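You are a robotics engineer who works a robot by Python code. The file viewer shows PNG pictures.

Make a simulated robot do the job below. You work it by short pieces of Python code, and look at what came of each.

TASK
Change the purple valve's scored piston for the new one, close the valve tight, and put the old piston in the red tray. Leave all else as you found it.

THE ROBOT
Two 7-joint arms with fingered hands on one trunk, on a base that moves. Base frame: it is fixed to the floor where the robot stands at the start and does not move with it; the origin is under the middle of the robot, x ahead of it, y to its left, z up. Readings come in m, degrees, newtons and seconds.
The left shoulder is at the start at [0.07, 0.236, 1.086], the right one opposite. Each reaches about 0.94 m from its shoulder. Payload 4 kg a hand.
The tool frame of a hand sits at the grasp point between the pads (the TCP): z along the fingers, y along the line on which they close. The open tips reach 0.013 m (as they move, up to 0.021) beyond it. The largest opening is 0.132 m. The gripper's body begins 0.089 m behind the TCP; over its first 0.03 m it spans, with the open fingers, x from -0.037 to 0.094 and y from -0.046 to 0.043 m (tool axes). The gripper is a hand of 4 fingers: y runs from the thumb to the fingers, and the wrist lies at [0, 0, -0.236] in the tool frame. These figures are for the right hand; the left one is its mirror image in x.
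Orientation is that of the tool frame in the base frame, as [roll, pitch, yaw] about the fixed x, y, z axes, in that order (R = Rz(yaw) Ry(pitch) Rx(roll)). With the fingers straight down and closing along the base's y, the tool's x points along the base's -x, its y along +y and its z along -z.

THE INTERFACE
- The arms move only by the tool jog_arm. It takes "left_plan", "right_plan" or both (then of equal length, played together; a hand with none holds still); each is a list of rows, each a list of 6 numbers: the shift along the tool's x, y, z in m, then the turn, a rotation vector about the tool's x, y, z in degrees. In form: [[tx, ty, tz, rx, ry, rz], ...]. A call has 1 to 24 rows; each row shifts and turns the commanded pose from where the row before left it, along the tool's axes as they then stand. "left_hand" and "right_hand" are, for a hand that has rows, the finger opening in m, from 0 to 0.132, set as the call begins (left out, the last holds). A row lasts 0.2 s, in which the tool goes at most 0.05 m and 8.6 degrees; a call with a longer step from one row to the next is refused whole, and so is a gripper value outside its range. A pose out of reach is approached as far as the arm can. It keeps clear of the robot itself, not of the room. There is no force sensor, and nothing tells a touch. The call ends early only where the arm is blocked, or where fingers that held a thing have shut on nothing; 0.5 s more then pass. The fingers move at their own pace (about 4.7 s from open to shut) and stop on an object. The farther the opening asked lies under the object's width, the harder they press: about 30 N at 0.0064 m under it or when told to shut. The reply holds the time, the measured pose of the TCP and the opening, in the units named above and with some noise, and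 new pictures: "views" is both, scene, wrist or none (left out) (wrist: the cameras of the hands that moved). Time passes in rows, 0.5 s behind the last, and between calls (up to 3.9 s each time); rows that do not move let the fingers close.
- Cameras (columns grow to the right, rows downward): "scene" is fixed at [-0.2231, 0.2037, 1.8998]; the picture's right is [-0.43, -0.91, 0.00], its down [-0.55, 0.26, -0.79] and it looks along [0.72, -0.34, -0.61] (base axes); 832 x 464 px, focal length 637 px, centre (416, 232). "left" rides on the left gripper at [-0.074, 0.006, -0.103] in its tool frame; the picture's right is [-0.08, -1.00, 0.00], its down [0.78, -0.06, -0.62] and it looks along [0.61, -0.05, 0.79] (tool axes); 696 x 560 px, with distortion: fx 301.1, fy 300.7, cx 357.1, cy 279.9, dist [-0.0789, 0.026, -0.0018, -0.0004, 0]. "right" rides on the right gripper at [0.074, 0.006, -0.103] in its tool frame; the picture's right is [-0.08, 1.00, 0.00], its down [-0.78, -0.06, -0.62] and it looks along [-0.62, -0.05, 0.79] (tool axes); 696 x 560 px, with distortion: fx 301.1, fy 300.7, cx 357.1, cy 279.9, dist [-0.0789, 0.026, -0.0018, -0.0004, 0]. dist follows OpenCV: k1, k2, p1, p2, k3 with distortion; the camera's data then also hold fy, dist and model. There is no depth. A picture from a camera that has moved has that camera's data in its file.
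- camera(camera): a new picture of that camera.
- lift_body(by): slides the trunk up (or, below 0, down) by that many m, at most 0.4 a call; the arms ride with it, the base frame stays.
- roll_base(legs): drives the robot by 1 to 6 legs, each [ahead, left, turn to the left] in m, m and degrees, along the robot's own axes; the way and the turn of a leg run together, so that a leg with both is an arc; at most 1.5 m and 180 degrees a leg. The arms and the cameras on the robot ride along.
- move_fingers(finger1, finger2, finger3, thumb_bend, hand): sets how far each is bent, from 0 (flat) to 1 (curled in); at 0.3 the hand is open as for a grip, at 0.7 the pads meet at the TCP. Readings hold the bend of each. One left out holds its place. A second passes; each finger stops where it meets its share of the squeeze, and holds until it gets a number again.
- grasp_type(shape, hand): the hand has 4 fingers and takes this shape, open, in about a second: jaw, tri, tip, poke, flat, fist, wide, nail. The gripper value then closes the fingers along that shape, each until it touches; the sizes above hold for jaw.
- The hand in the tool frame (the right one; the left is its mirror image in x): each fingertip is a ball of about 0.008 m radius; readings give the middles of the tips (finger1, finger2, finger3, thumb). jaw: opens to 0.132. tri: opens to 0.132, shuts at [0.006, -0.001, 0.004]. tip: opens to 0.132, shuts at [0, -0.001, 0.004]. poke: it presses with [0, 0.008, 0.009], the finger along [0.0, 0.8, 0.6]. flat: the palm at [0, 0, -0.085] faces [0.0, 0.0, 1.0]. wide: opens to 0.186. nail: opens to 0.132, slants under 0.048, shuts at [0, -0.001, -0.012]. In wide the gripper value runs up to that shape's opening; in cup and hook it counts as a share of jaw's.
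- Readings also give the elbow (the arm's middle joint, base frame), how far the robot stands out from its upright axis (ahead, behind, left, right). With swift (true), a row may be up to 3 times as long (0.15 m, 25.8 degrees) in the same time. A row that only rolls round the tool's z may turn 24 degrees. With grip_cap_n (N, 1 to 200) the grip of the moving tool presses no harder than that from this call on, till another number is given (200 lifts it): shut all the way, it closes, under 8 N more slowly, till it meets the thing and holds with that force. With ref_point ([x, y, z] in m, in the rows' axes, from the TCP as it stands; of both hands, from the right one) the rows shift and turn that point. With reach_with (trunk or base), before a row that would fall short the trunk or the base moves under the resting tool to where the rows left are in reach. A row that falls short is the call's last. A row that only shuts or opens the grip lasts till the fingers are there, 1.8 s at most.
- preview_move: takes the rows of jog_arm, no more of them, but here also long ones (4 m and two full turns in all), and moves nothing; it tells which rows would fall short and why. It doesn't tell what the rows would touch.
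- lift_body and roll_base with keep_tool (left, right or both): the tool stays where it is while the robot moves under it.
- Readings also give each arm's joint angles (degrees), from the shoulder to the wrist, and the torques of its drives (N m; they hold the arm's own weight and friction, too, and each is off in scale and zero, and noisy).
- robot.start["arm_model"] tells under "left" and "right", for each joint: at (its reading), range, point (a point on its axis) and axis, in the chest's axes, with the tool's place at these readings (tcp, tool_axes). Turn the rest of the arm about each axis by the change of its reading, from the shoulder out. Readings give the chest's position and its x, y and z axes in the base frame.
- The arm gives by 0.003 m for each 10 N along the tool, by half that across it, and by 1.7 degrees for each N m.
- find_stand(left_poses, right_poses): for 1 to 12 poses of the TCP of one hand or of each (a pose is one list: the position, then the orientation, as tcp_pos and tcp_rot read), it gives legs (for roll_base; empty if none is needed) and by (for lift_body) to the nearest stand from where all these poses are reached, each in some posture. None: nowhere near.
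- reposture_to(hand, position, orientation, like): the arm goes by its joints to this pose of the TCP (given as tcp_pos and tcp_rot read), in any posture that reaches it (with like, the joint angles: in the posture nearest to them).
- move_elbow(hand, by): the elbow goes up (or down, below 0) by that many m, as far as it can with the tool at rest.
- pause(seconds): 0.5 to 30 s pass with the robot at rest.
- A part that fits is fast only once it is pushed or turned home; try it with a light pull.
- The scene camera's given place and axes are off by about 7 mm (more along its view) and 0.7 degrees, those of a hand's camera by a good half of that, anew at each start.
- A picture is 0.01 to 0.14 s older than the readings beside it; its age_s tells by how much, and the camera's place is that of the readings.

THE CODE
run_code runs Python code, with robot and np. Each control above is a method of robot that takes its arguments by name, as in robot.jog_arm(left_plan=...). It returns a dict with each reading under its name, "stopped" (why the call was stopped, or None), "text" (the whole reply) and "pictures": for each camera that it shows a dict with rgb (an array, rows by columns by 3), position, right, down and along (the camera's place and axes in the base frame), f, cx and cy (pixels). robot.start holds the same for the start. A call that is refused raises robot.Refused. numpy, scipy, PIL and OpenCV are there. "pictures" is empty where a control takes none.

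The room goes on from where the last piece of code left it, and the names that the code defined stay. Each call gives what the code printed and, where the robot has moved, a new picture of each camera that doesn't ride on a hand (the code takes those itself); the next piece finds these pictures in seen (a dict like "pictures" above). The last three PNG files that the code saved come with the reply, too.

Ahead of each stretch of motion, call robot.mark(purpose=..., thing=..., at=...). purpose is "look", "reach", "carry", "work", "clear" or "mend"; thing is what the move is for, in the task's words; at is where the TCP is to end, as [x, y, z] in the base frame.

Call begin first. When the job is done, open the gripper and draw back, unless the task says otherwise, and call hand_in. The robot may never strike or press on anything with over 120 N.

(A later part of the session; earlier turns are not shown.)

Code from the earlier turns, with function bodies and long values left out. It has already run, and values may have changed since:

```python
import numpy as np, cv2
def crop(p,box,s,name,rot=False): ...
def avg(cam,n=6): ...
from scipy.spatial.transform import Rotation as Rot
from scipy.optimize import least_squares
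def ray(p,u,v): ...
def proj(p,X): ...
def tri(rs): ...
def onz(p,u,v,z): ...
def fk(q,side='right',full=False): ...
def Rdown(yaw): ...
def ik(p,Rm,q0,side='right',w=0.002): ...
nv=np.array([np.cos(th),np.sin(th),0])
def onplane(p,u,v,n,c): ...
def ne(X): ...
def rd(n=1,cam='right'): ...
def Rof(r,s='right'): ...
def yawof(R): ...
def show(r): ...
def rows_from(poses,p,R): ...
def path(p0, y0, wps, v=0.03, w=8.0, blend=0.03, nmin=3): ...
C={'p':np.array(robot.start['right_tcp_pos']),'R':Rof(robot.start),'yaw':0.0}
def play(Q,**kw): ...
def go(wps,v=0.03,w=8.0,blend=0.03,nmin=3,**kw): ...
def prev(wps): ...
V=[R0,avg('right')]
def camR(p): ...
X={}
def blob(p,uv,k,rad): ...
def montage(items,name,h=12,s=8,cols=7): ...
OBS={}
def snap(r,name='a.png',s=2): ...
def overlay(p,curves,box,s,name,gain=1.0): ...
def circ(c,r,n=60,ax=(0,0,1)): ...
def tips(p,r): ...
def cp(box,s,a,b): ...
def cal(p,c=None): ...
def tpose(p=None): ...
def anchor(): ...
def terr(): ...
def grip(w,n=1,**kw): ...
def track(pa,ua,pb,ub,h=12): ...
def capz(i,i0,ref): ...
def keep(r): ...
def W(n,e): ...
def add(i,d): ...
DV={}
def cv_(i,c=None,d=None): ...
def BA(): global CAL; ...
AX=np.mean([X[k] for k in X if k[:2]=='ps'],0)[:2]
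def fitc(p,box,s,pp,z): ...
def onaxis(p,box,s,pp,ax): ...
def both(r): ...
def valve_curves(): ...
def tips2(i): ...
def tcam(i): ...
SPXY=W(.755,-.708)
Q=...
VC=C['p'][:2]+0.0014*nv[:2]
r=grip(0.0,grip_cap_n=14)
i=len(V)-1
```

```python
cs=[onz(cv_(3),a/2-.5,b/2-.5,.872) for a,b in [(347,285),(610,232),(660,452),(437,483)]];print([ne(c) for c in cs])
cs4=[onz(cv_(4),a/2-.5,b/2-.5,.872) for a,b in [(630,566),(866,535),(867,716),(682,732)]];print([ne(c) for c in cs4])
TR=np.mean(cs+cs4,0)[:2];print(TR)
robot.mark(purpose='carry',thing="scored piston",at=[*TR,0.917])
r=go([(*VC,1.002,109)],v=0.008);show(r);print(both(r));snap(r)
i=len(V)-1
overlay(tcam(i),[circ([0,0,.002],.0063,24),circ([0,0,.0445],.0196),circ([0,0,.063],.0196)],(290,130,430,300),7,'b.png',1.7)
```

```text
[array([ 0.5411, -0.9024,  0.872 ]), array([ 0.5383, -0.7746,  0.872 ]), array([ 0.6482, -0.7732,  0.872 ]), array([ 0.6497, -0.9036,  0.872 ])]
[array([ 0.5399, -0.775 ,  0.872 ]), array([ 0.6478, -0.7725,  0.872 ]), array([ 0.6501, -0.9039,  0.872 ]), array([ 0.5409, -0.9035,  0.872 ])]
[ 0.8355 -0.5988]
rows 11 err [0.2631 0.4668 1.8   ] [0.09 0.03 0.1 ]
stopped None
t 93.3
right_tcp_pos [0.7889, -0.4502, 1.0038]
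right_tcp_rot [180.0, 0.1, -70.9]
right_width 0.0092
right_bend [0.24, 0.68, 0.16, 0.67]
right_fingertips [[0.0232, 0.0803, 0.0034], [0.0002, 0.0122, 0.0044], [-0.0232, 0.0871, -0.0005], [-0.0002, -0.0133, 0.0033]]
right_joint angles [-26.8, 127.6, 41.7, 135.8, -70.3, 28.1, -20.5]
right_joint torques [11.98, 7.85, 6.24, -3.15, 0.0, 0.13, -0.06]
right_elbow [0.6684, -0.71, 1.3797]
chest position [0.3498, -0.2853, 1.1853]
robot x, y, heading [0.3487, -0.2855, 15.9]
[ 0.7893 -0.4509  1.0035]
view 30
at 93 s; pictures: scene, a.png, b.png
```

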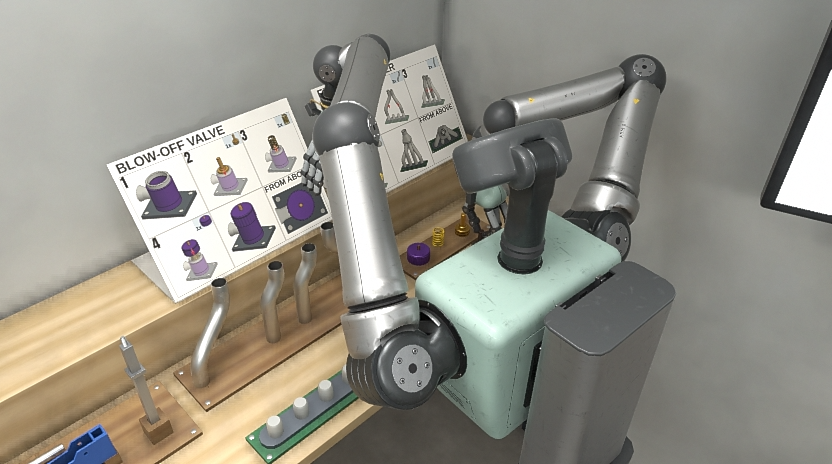

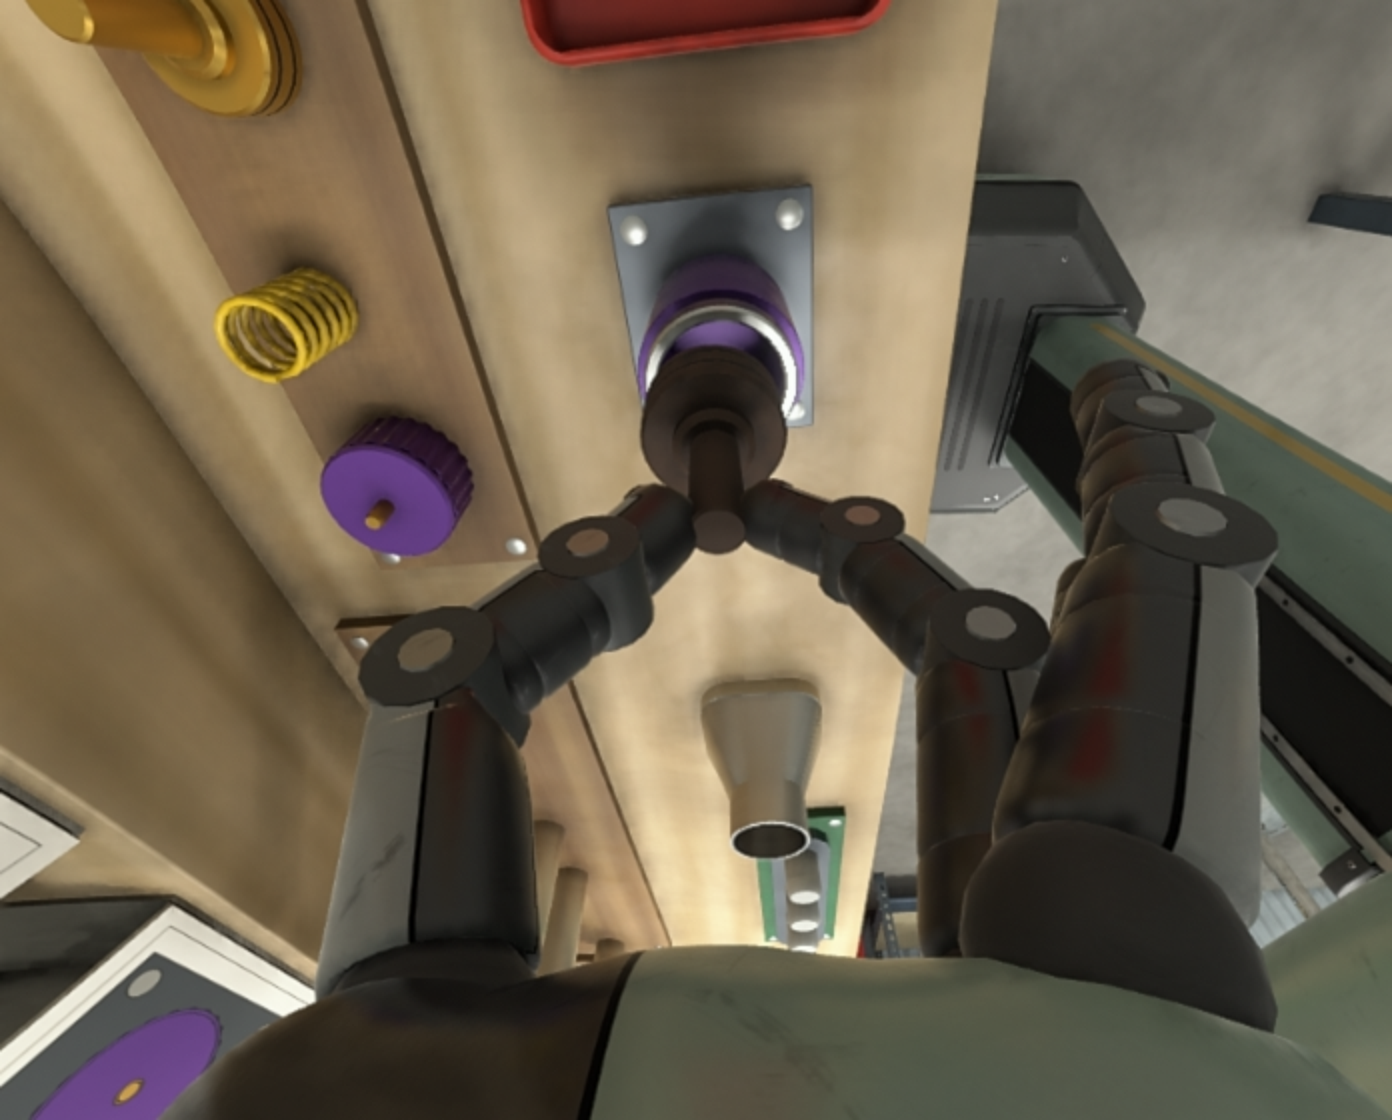

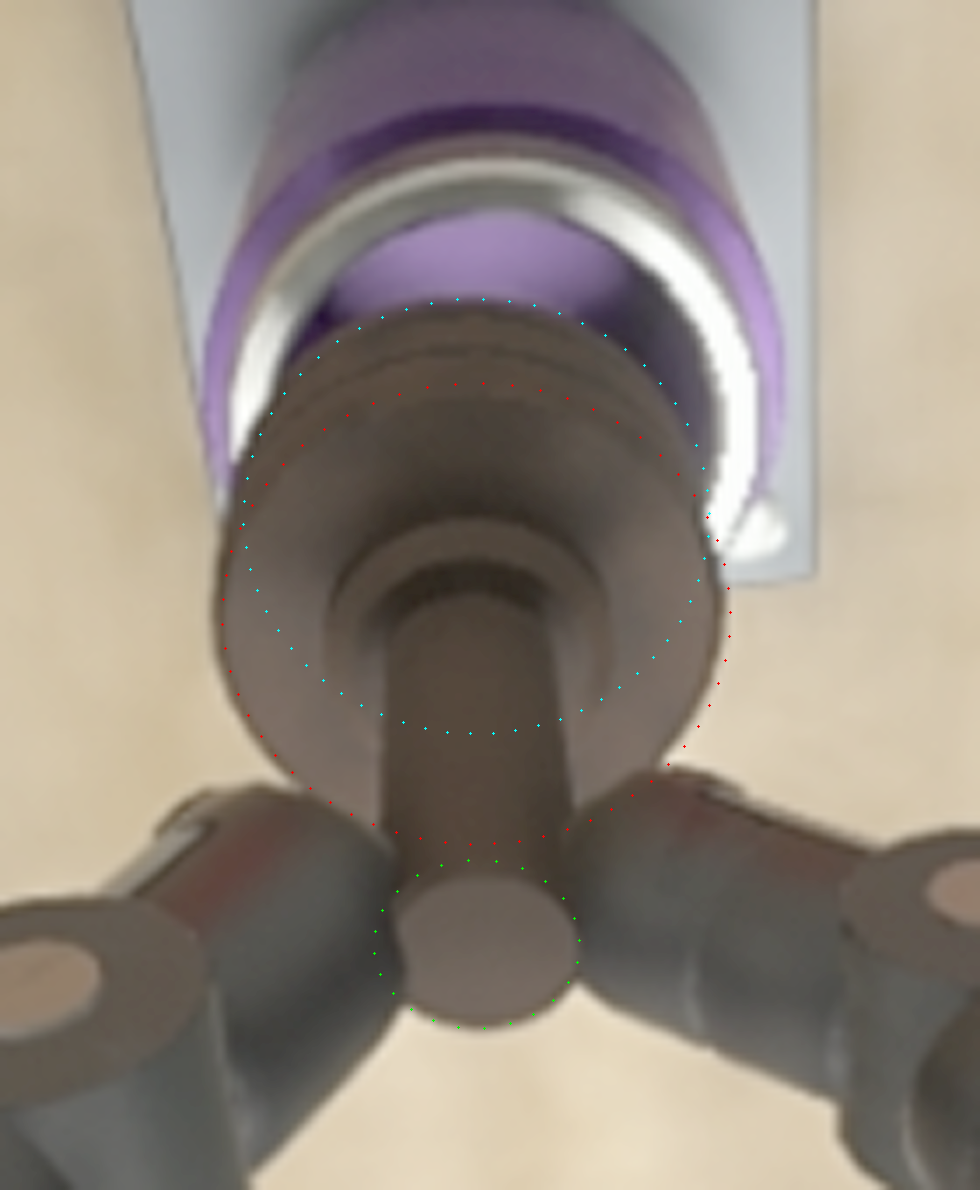

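```python
Y,e=tri([ray(cv_(3),88/2-.5,235/2-.5),ray(cv_(4),668/2-.5,809/2-.5),ray(cv_(18),908/2-.5,766/2-.5)]);print('table corner',ne(Y),e)
TR=W(.598,-.826)
robot.mark(purpose='carry',thing="scored piston",at=[*TR,0.915])
Q=np.vstack([path(C['p'],C['yaw'],[(*TR,1.0,109),(*TR,0.920,109)],v=0.02,blend=0.055),[(*TR,0.9162,109),(*TR,0.9138,109)]]);print(len(Q))
r=play(Q);show(r);terr();print(both(r),ne(np.array(r['right_elbow'])));snap(r)
i=len(V)-1
overlay(tcam(i),[circ([0,0,.002],.0063,24),circ([0,0,.0445],.0196),circ([0,0,.063],.0196)],(290,130,430,300),7,'b.png',1.7)
```

```text
table corner [ 0.5039 -1.0359  0.8471] [0.0006, 0.0009, 0.0012]
14
stopped None
t 96.4
right_tcp_pos [0.8361, -0.5862, 0.9164]
right_tcp_rot [-179.9, 0.1, -70.9]
right_width 0.0093
right_bend [0.24, 0.68, 0.16, 0.67]
right_fingertips [[0.0232, 0.0803, 0.0034], [0.0002, 0.0122, 0.0044], [-0.0232, 0.0871, -0.0005], [-0.0002, -0.0133, 0.0033]]
right_joint angles [-16.3, 118.9, 5.8, 125.5, -63.6, 15.1, -48.4]
right_joint torques [8.75, 12.28, 5.52, -0.66, 0.01, 0.24, -0.02]
right_elbow [0.6362, -0.761, 1.3418]
chest position [0.3494, -0.2854, 1.1859]
robot x, y, heading [0.3487, -0.2855, 15.9]
cam-derived tcp [ 0.8357 -0.586   0.916 ] err mm [ 1.  -0.3  2.2] deg [ 0.05 -0.09 -0.01]
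[ 0.8359 -0.5861  0.9162] [ 0.3531 -0.9269  1.3418]
view 31
at 96 s; pictures: scene, a.png, b.png
```

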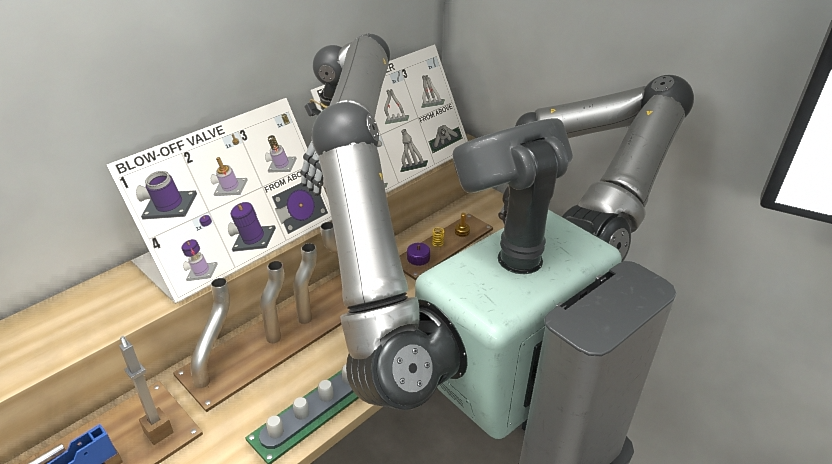

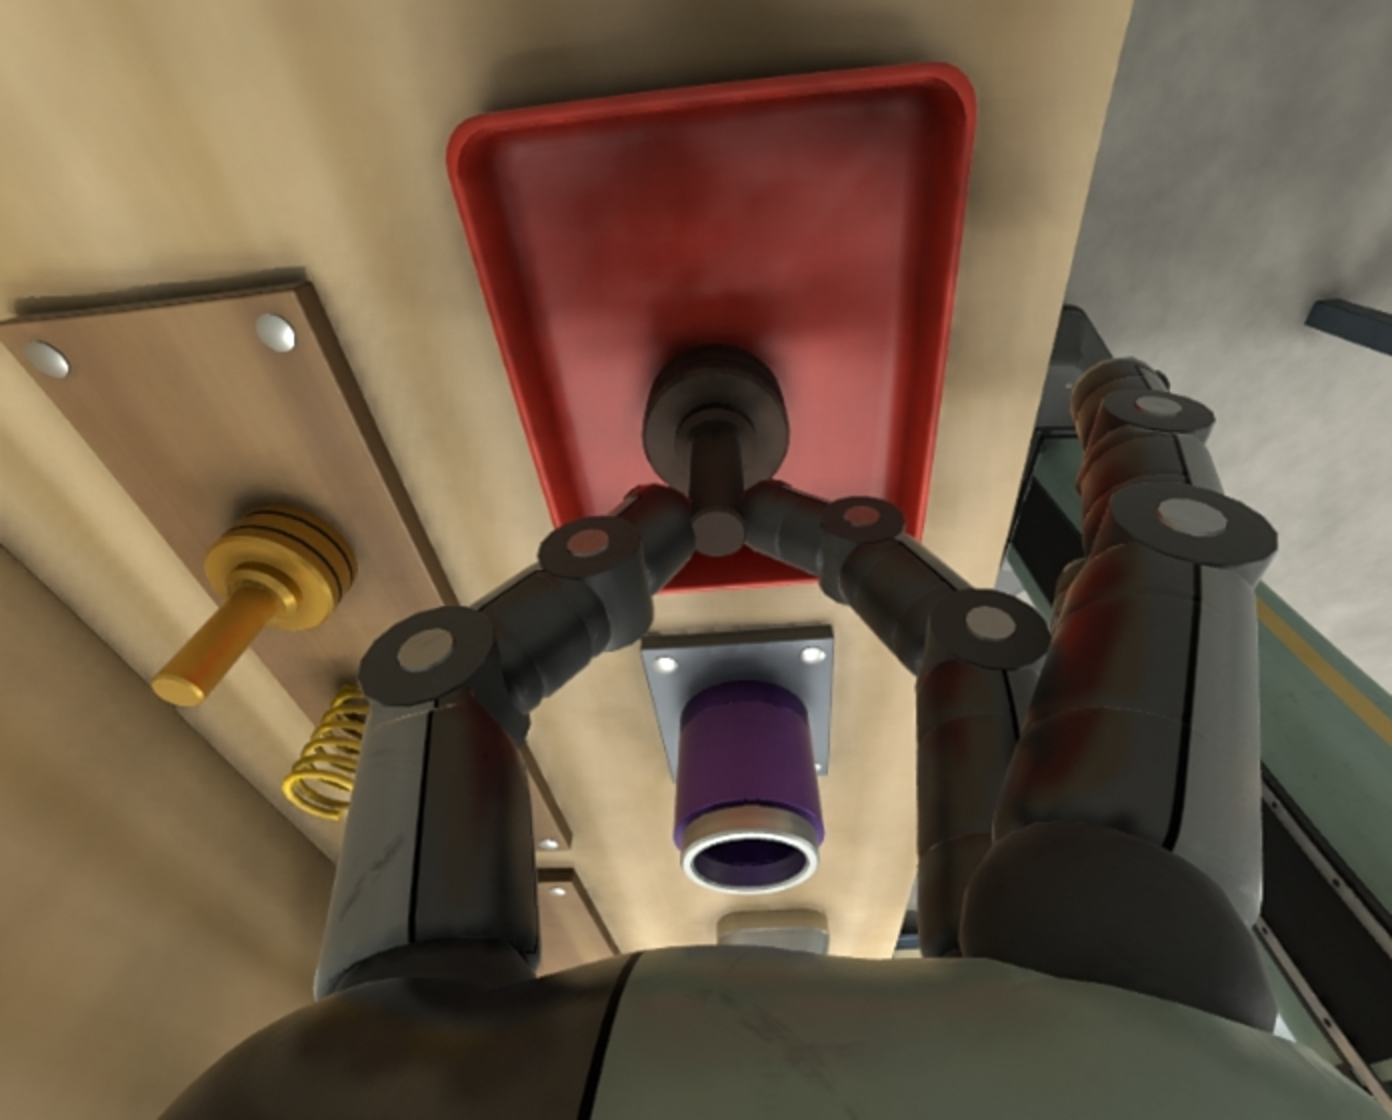

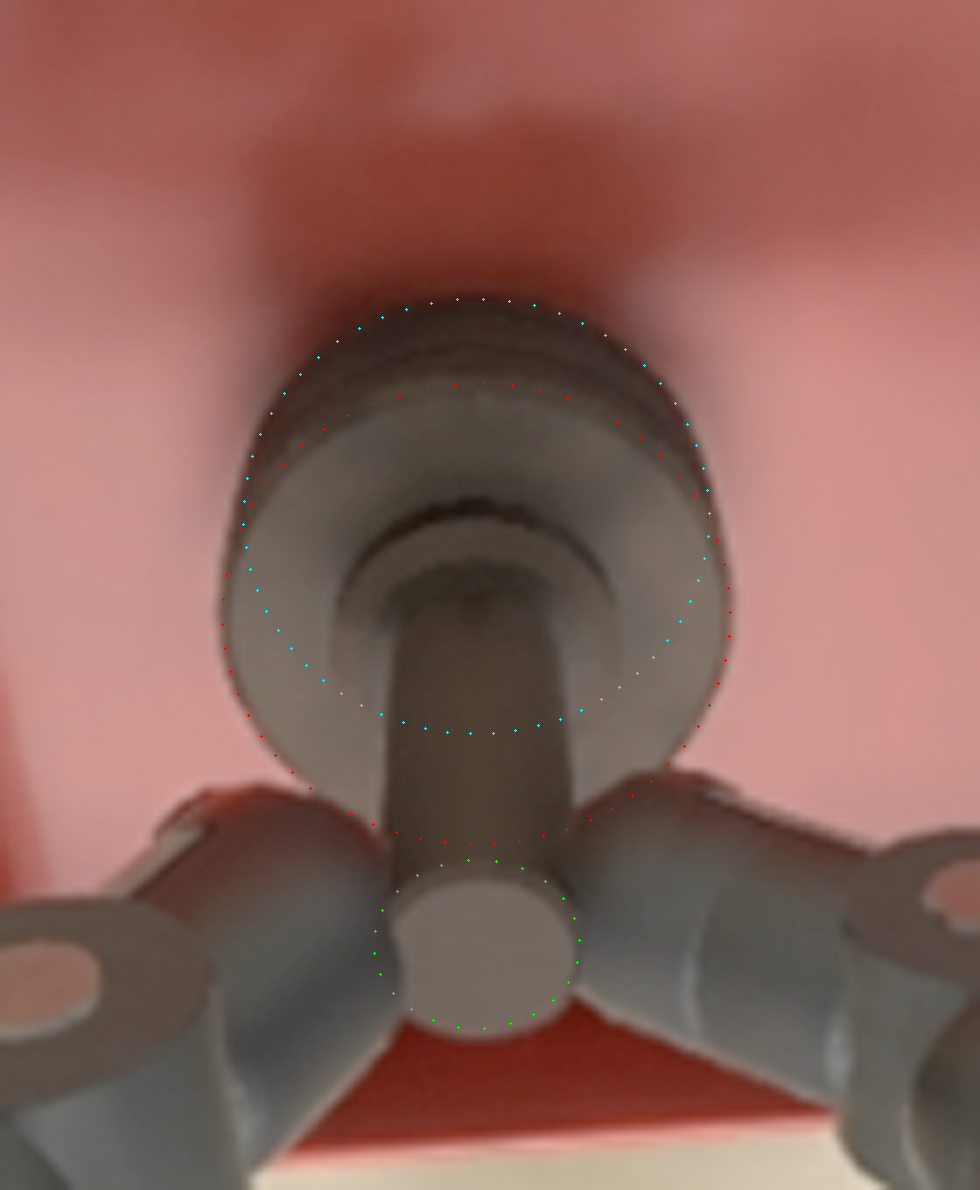

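```python
add(31,{'pis_top':(178,690),'b_fr':(46,359),'b_nr':(276,332),'ps_fr':(665,663),'ps_nr':(813,654),'b_nl':(548,843),'bc_nr':(297,289)})
add(30,{'ps_fr':(634,230),'ps_nr':(790,213),'b_nl':(516,546)})
add(26,{'ps_fr':(1200,352),'ps_fl':(1111,578),'b_nl':(852,713)})
OBS.pop((3,'bc_nr'));BA()
print('head from above',fitc(cv_(26),(0,0),2,[(623,45),(853,40),(740,181),(660,140),(820,135)],.878))
print('stem from above',fitc(cv_(26),(0,0),2,[(699,20),(806,15),(750,83),(715,63),(788,62)],X['pis_top'][2]))
```

```text
cal [-0.3685  0.3201 -0.6659] [-0.052  -0.0389  0.0342] sd [0.3766 0.6288 0.8876] [0.0692 0.0703 0.089 ] rms 0.7693215428068496
b_fl [ 0.9274 -0.2948  0.8598] [0.6 0.7 1.1]
b_fr [ 1.0225 -0.5577  0.8598] [0.7 0.6 1.1]
b_nl [ 0.8616 -0.3188  0.8598] [0.4 0.6 1.1]
b_nr [ 0.9567 -0.5816  0.8598] [0.6 0.5 1.1]
bc_fr [ 1.0354 -0.5649  0.8574] [0.9 0.7 1.2]
bc_nr [ 0.9509 -0.5936  0.8574] [0.6 0.6 1.2]
nip_top [ 0.7874 -0.4516  0.9534] [0.3 0.3 1.1]
pc_nl [ 0.7363 -0.42    0.8568] [0.4 0.3 1.4]
pis_top [ 0.9624 -0.5034  0.9213] [0.6 0.5 1.1]
ps_fl [ 0.8011 -0.4049  0.8575] [0.3 0.3 1.1]
ps_fr [ 0.8279 -0.4784  0.8575] [0.3 0.3 1.1]
ps_nl [ 0.7465 -0.4248  0.8575] [0.3 0.3 1.1]
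ps_nr [ 0.7733 -0.4983  0.8575] [0.3 0.3 1.1]
res (17, 'bc_nr') [-9.6449  0.0642]
plate centre [ 0.7872 -0.4516  0.8575]
head from above [ 0.9622 -0.5033  0.0197]
stem from above [ 0.9621 -0.5037  0.006 ]
at 96 s; pictures: none, as the robot has not moved
```

```python
OBS.pop((17,'bc_nr'))
NP=np.array([0.9622,-0.5035])
robot.mark(purpose='clear',thing="scored piston",at=[*TR,0.96])
r=grip(0.025);print(both(r));keep(r)
robot.mark(purpose='reach',thing="new piston",at=[*NP,0.922])
NPc=NP-[0.0007,-0.0002]
r=go([(*TR,0.962,109),(*NPc,0.962,109),(*NPc,0.922,109)],v=0.018,blend=0.025);show(r);terr();print(both(r));snap(r)
i=len(V)-1
def piscurves(dz=.002):return [circ([0,0,dz],.006,24),circ([0,0,dz+.0425],.0197),circ([0,0,dz+.061],.0197)]
overlay(tcam(i),piscurves(.001),(290,150,430,300),7,'b.png',1.3)
```

```text
[ 0.835  -0.5854  0.9146]
rows 14 err [-1.3 -1.7 -1.4] [0.06 0.13 0.1 ]
stopped None
t 101.3
right_tcp_pos [0.9602, -0.505, 0.9206]
right_tcp_rot [179.9, 0.1, -70.9]
right_width 0.025
right_bend [0.01, 0.63, 0.01, 0.62]
right_fingertips [[0.0229, 0.1033, -0.0116], [0.0005, 0.0201, 0.0055], [-0.0231, 0.1029, -0.0119], [0.0001, -0.0217, 0.0031]]
right_joint angles [-44.1, 137.2, 26.5, 101.0, -56.2, 26.0, -45.5]
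right_joint torques [18.47, 6.81, 6.09, -2.77, 0.08, -0.05, 0.0]
right_elbow [0.7349, -0.6562, 1.358]
chest position [0.3507, -0.2858, 1.1875]
robot x, y, heading [0.3487, -0.2855, 15.9]
cam-derived tcp [ 0.9617 -0.5043  0.9202] err mm [ 0.2 -1.  -1.8] deg [-0.09  0.07 -0.02]
[ 0.961  -0.5046  0.9204]
view 33
at 101 s; pictures: scene, a.png, b.png
```

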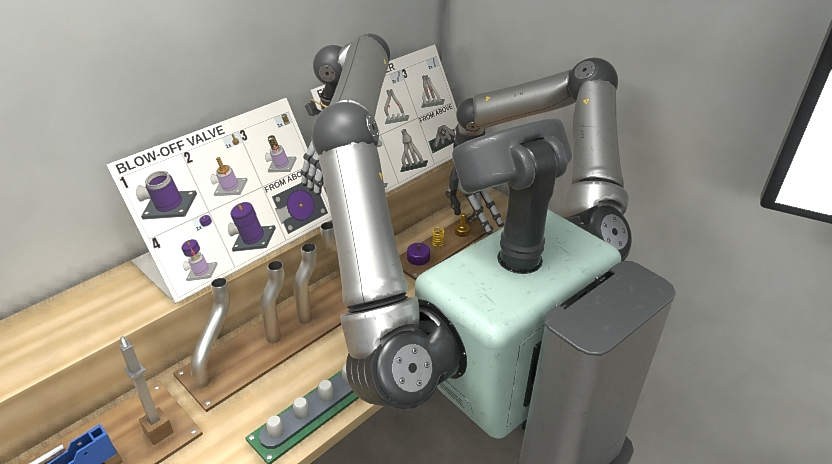

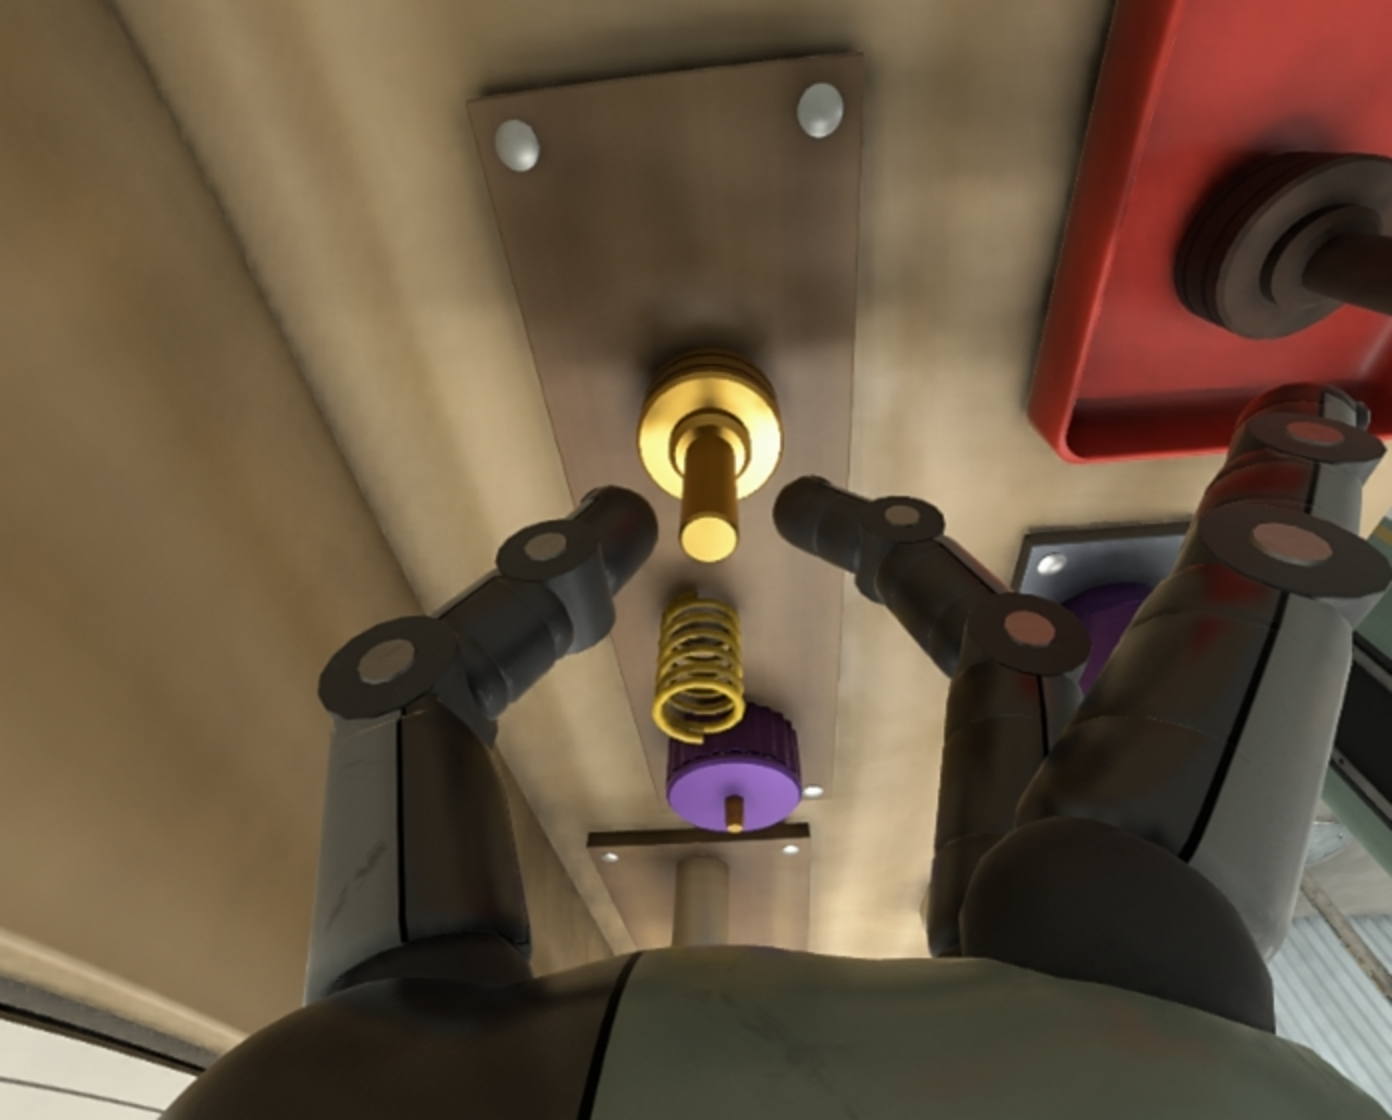

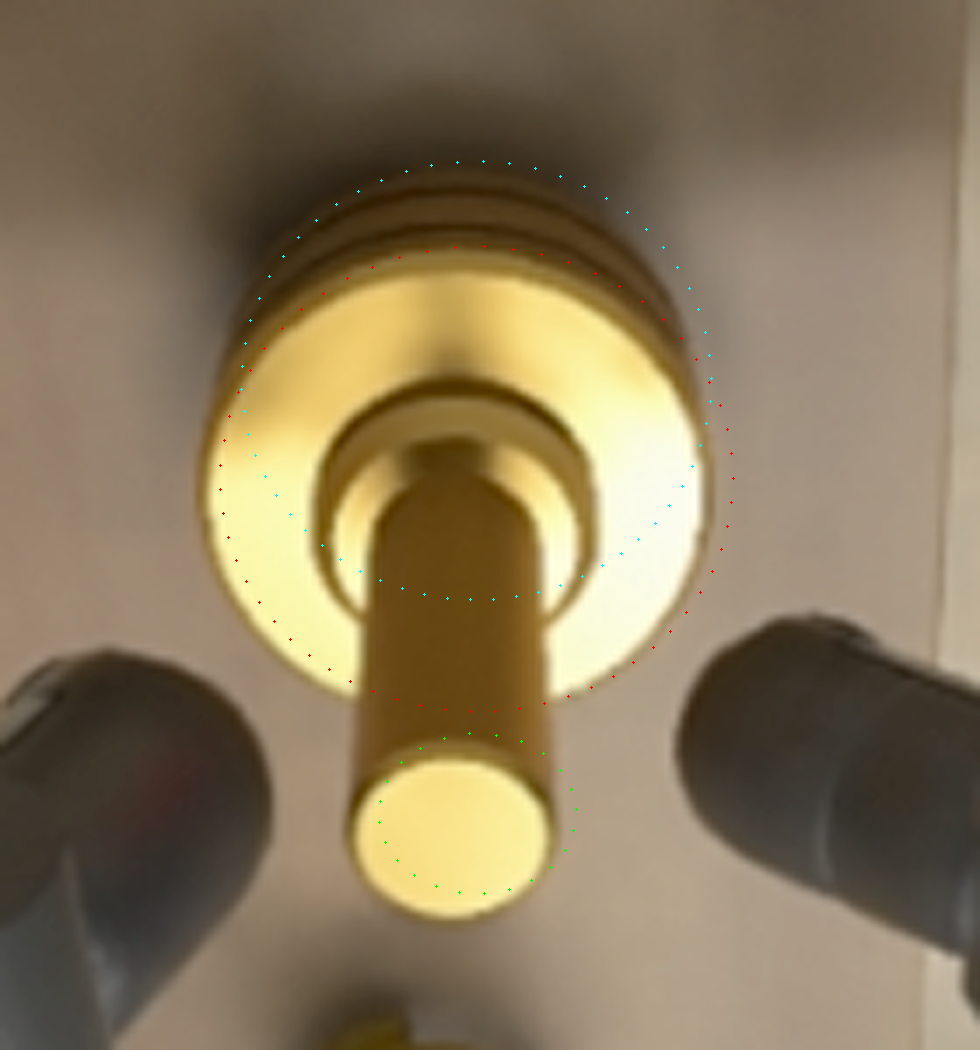

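```python
def fitpis(i,box,s,stem,head,tilt=False):
    p=tcam(i)
    def f(x):
        a=np.array([x[3],x[4],1.]) if tilt else np.array([0,0,1.]);a/=np.linalg.norm(a)
        res=list((proj(p,x[:3])[0]-cp(box,s,*stem))*.0004*2);c=x[:3]+a*.0433
        for ab in head:res.append(np.linalg.norm(onplane(p,*cp(box,s,*ab),a,c@a)-c)-.0198)
        return np.array(res)*1000
    s_=least_squares(f,np.zeros(5 if tilt else 3),x_scale=.001);print(s_.x*1000,s_.fun.round(2));return s_.x
x=fitpis(33,(290,150),7,(451,836),[(197,480),(713,480),(270,645),(640,645),(350,695),(560,693)])
fitpis(30,(290,130),7,(483,950),[(214,610),(723,610),(290,775),(665,755)])
fitpis(31,(290,130),7,(480,958),[(221,610),(731,610),(290,770),(670,760)])
d=Rdown(109)@np.array([x[0],x[1]-0.0002,x[2]-0.0008]);print(d)
r=go([(*(C['p']+d),109)],nmin=2,right_hand=0.016);keep(r)
r=grip(0.0,grip_cap_n=14);show(r);print(both(r));snap(r)
overlay(tcam(len(V)-1),piscurves(.001),(290,150,430,300),7,'b.png',1.3)
```

```text
[ 0.4664 -1.6292 -1.0871] [-0.12 -0.49 -0.12 -0.13 -0.1  -0.23 -0.18 -0.45]
[-0.4653 -0.1932  2.4385] [-0.91 -0.13  0.49 -0.48  0.28 -0.64]
[-0.6211 -0.0138  1.9266] [-0.22 -0.28  0.11 -0.09 -0.22 -0.47]
[0.0019 0.0002 0.0019]
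rows 2 err [-0.4814 -0.0545 -0.1871] [0.09 0.03 0.1 ]
stopped None
t 103.4
right_tcp_pos [0.9631, -0.5035, 0.9232]
right_tcp_rot [180.0, 0.1, -70.9]
right_width 0.0127
right_bend [0.18, 0.69, 0.16, 0.66]
right_fingertips [[0.0231, 0.0873, -0.001], [-0.0002, 0.0095, 0.0043], [-0.0226, 0.0885, -0.0011], [-0.0003, -0.0139, 0.0035]]
right_joint angles [-44.1, 137.5, 26.6, 100.6, -56.3, 26.3, -45.6]
right_joint torques [18.43, 7.01, 6.42, -3.05, 0.05, 0.09, -0.04]
right_elbow [0.7359, -0.653, 1.3548]
chest position [0.3507, -0.2858, 1.1874]
robot x, y, heading [0.3487, -0.2855, 15.9]
[ 0.9628 -0.5038  0.9232]
view 35
at 103 s; pictures: scene, a.png, b.png
```

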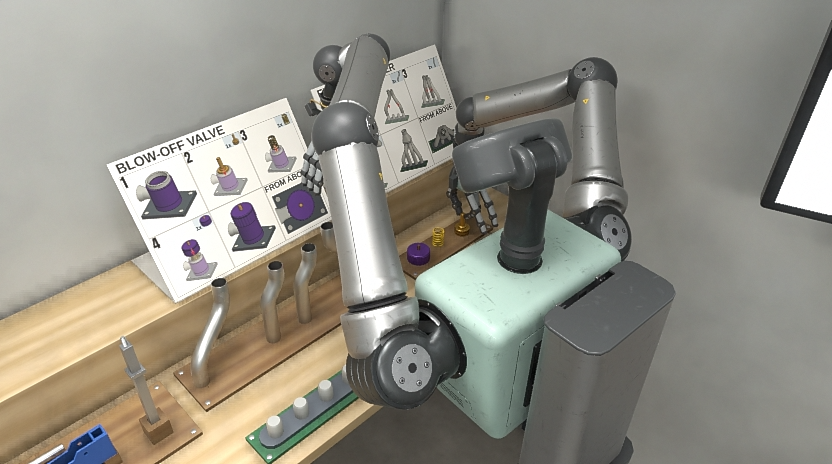

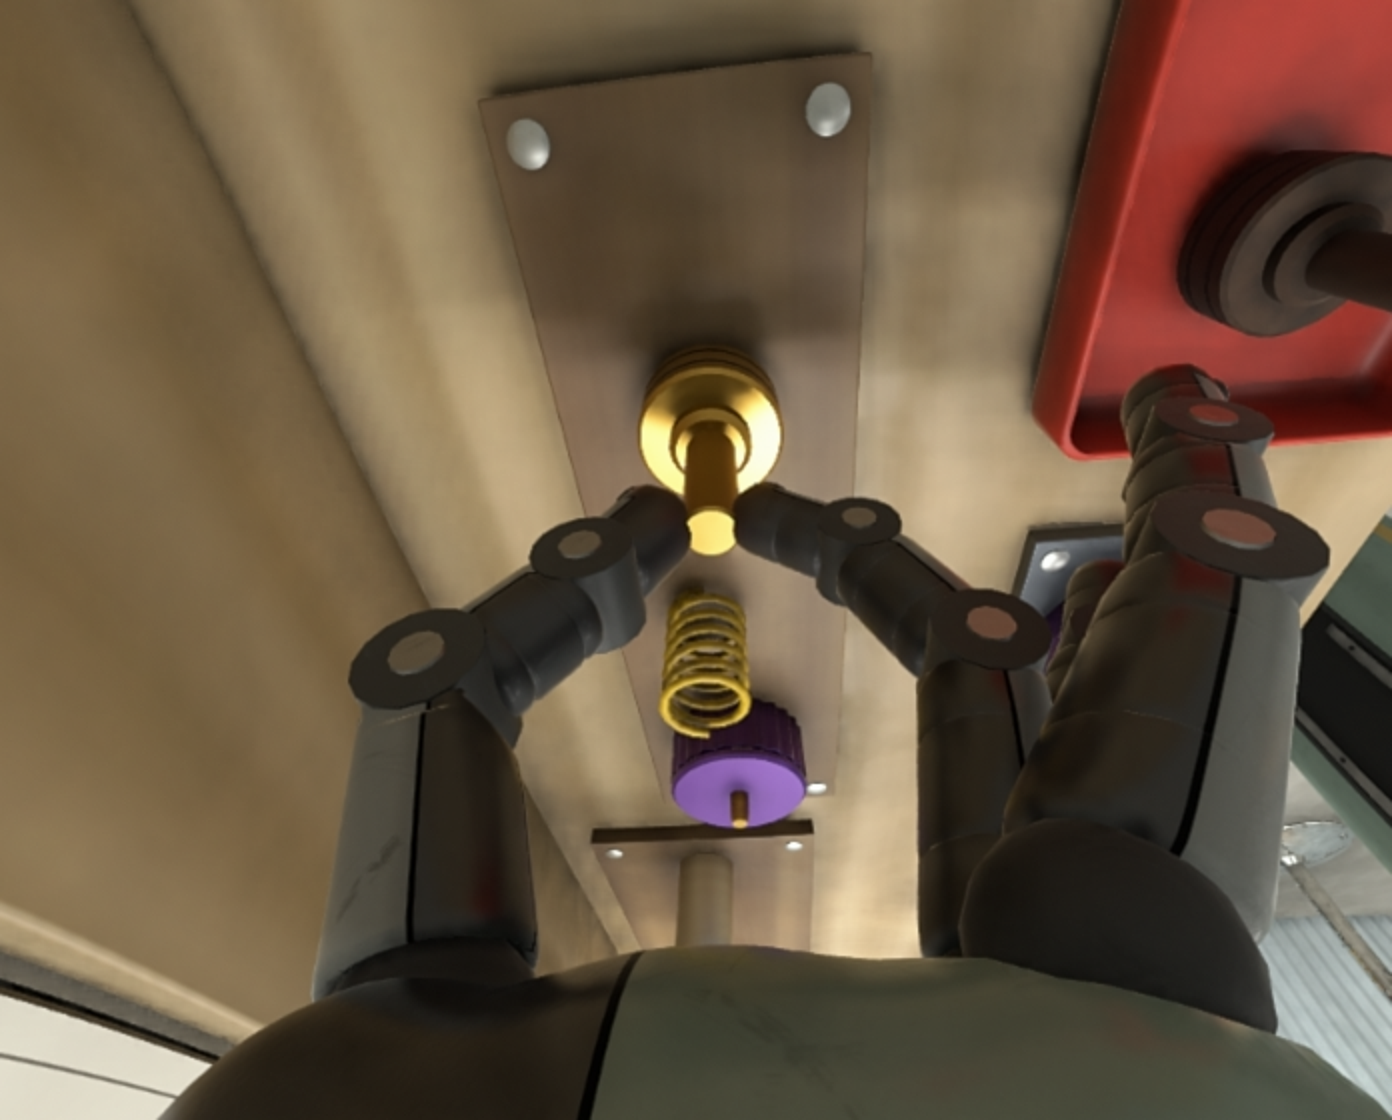

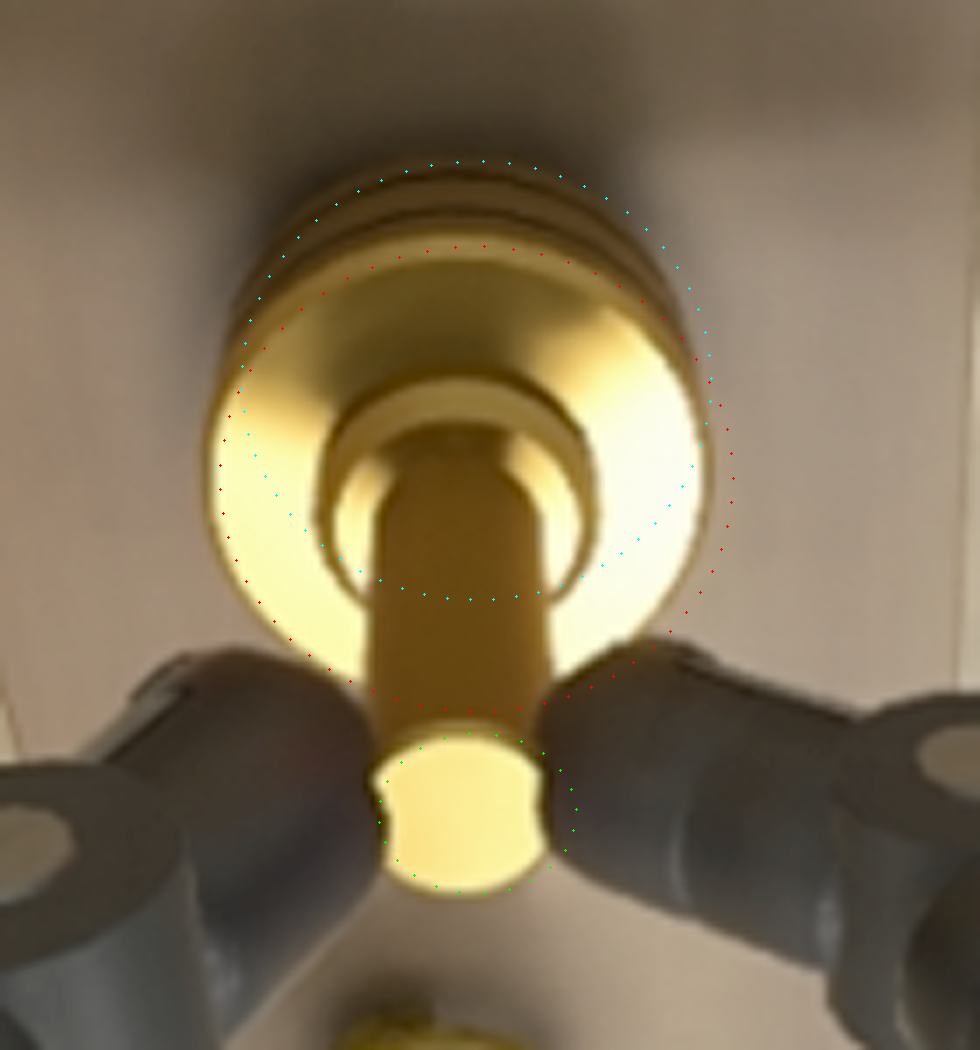

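```python
robot.mark(purpose='carry',thing="new piston",at=[*AX,0.932])
T0=AX-0.0014*nv[:2]+[0.0004,0.0008]
r=go([(*C['p'][:2],1.008,109),(*T0,1.008,109),(*T0,0.992,109)],v=0.016,blend=0.04);show(r);terr();print(both(r));snap(r)
i=len(V)-1
overlay(tcam(i),piscurves(.001),(290,150,430,300),7,'b.png',1.3)
overlay(cv_(i),valve_curves(),(290,90,430,240),7,'c.png',1.3)
```

```text
rows 19 err [-1.7901 -0.8198  0.5   ] [ 0.09  0.03 -0.  ]
stopped None
t 107.6
right_tcp_pos [0.7844, -0.4521, 0.9925]
right_tcp_rot [180.0, 0.1, -71.0]
right_width 0.0127
right_bend [0.25, 0.69, 0.25, 0.66]
right_fingertips [[0.0237, 0.0796, 0.0035], [-0.0002, 0.0095, 0.0043], [-0.0238, 0.079, 0.004], [-0.0003, -0.0139, 0.0035]]
right_joint angles [-25.4, 129.1, 37.4, 137.0, -66.4, 26.6, -19.5]
right_joint torques [12.11, 7.26, 5.84, -2.5, 0.08, 0.13, -0.06]
right_elbow [0.6692, -0.7079, 1.3895]
chest position [0.3503, -0.2858, 1.1879]
robot x, y, heading [0.3487, -0.2855, 15.9]
cam-derived tcp [ 0.7862 -0.4519  0.9925] err mm [ 0.  -0.6  0.5] deg [-0.07 -0.04 -0.01]
[ 0.7853 -0.452   0.9925]
view 36
at 108 s; pictures: scene, a.png, b.png, c.png
```

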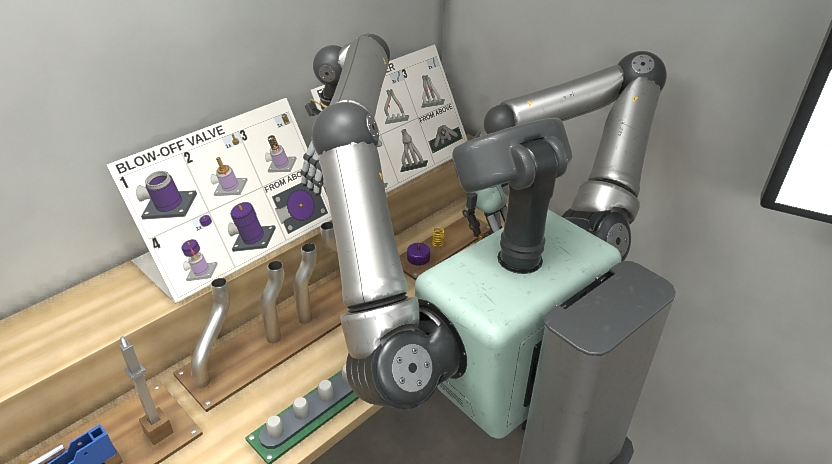

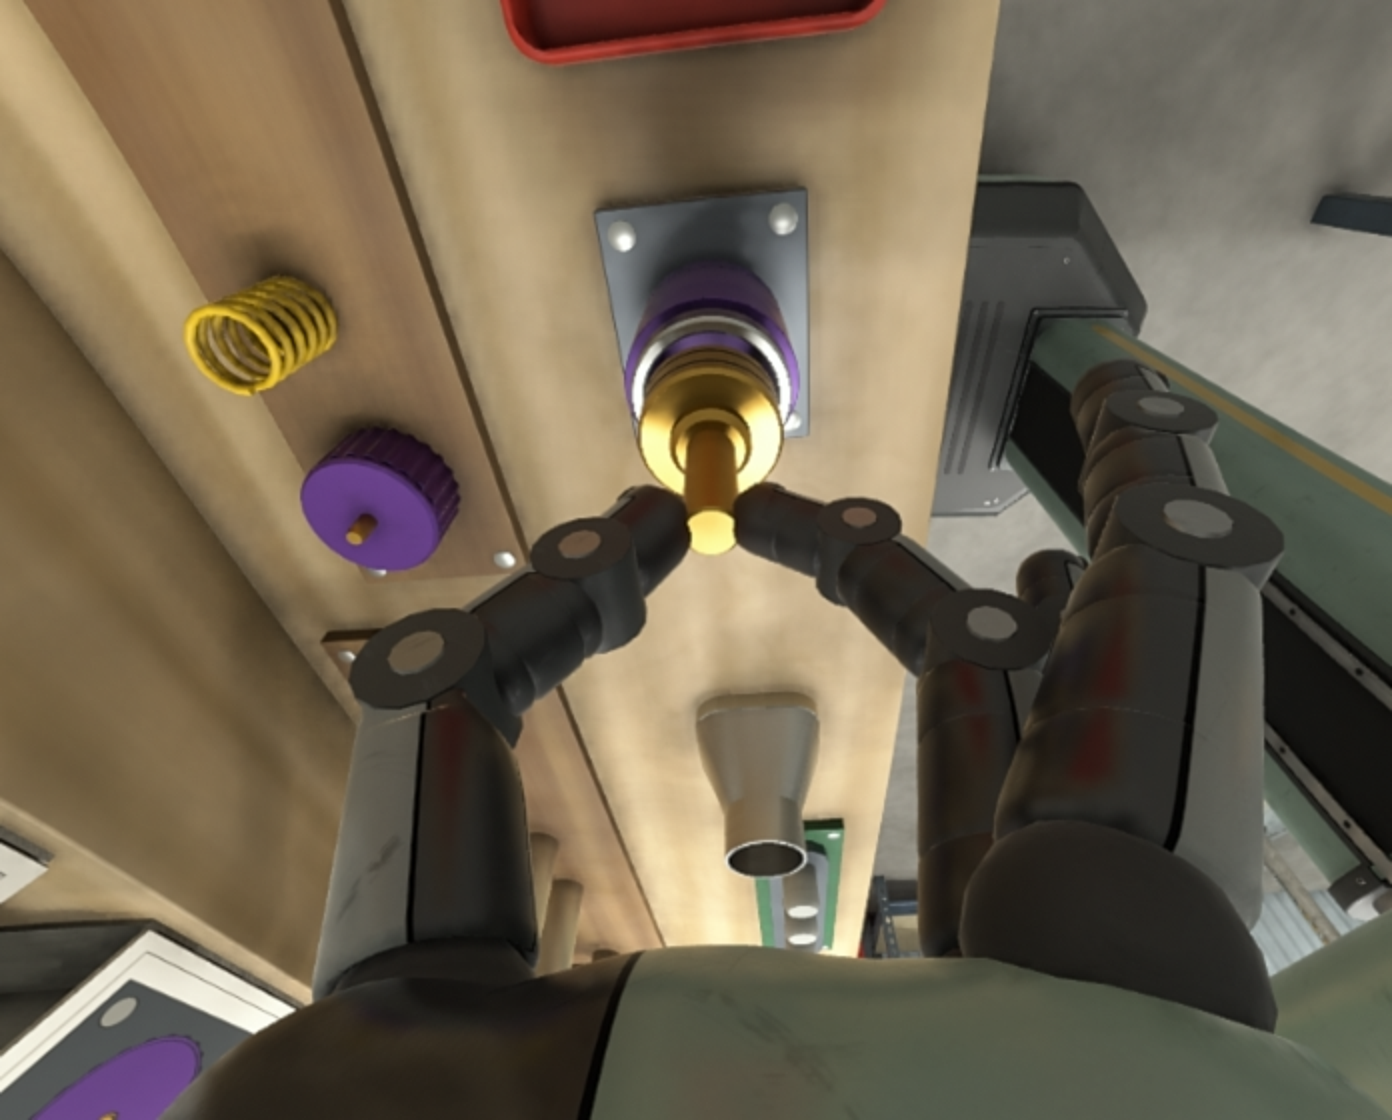

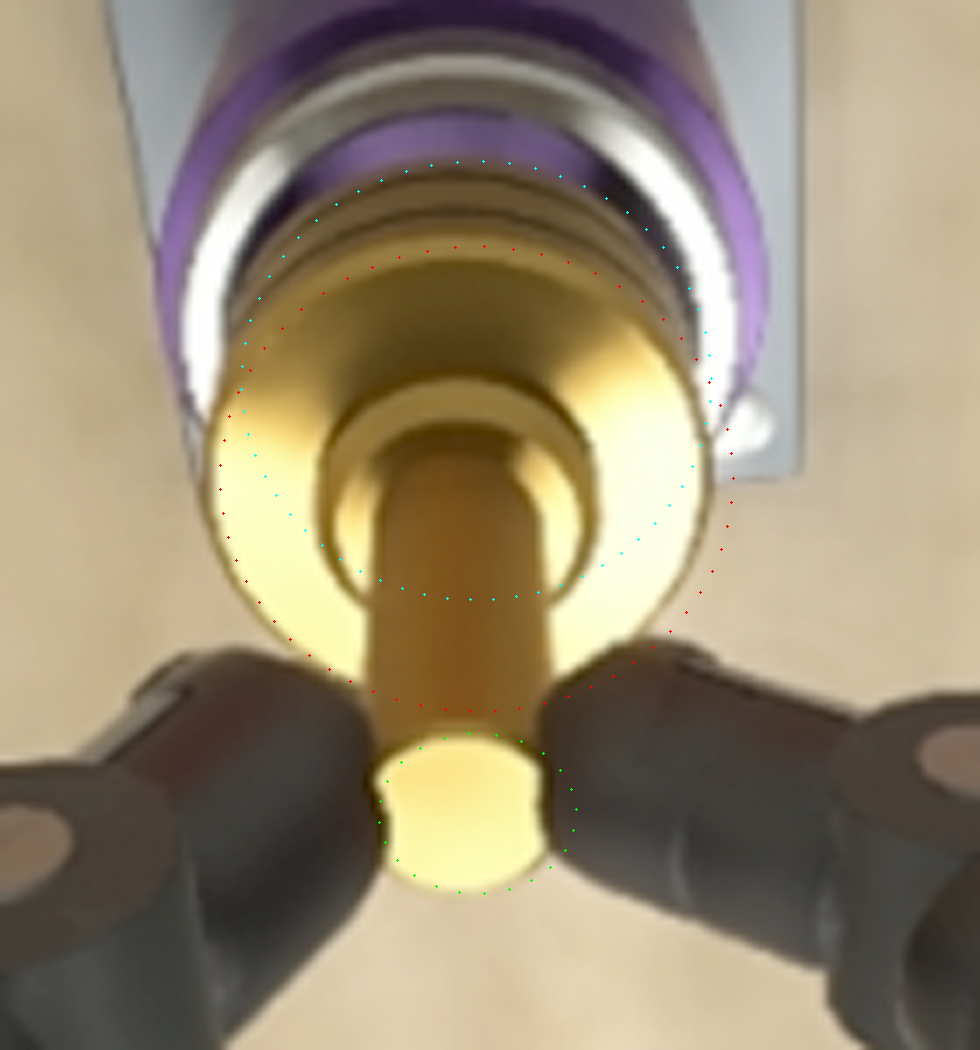

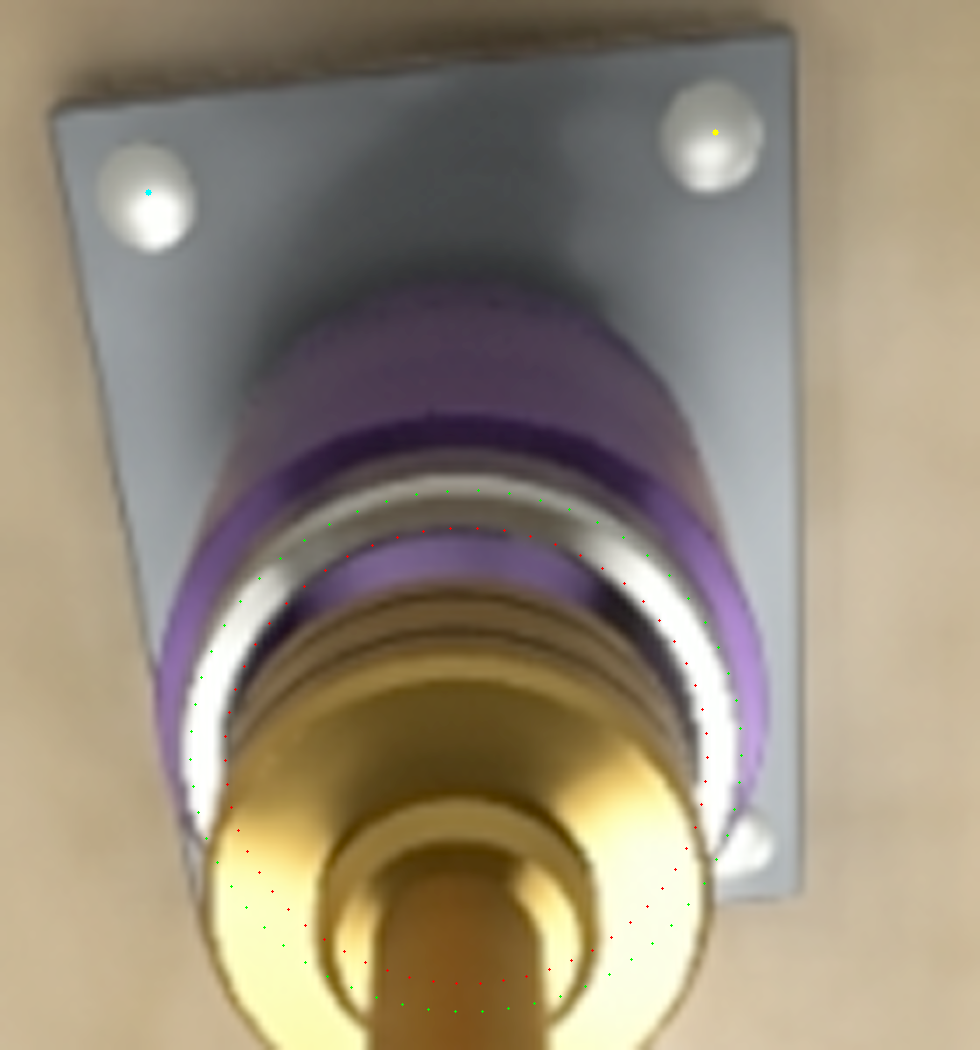

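```python
def refine(i,obs,r):
    t0=tpose(V[i])[0];tr=np.array(r['right_tcp_pos'])
    def f(d):
        q=cv_(i,None,d)
        return np.r_[np.concatenate([proj(q,X[k])[0]-uv for k,uv in obs.items()])/.25,d[:3]/.0006,(t0+d[:3]-tr)/.0006,d[3:]/np.radians(.06)]
    DV[i]=least_squares(f,np.zeros(6),x_scale=.001).x
    return t0+DV[i][:3],Rot.from_rotvec(DV[i][3:]).as_matrix()@tpose(V[i])[1]
t,R=refine(36,{'ps_fr':cp((290,90),7,146,197),'ps_nr':cp((290,90),7,712,138)},r);print(t)
x=fitpis(36,(290,150),7,(462,812),[(204,480),(712,480),(290,645),(640,632),(340,680)])
x2=fitpis(35,(290,150),7,(463,814),[(204,475),(712,475),(290,643),(640,631),(340,678)])
pb=t+R@(x[:3]+[0,0,.061]);print('piston bottom',pb,'off n,e',ne(pb-np.r_[AX,0])*1000)
print(fitc(cv_(36),(290,150),7,[(204,480),(712,480),(290,645),(640,632),(340,680)],t[2]-x[2]-.0433))
print(fitc(cv_(36),(290,150),7,[(181,335),(738,325),(460,66),(235,175),(680,165)],.921))
```

```text
[ 0.7858 -0.4523  0.9925]
[-0.8428 -1.3075  2.7966] [-0.51 -0.04  0.27 -0.19  0.03 -0.45  0.25]
[-0.7233 -1.2429  2.5883] [-0.53 -0.23  0.29 -0.28 -0.09 -0.57  0.1 ]
piston bottom [ 0.7869 -0.4511  0.9287] off n,e [ -0.0779   0.5313 928.7094]
[ 0.7873 -0.4512  0.0198]
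[ 0.7874 -0.4521  0.0244]
at 108 s; pictures: none, as the robot has not moved
```

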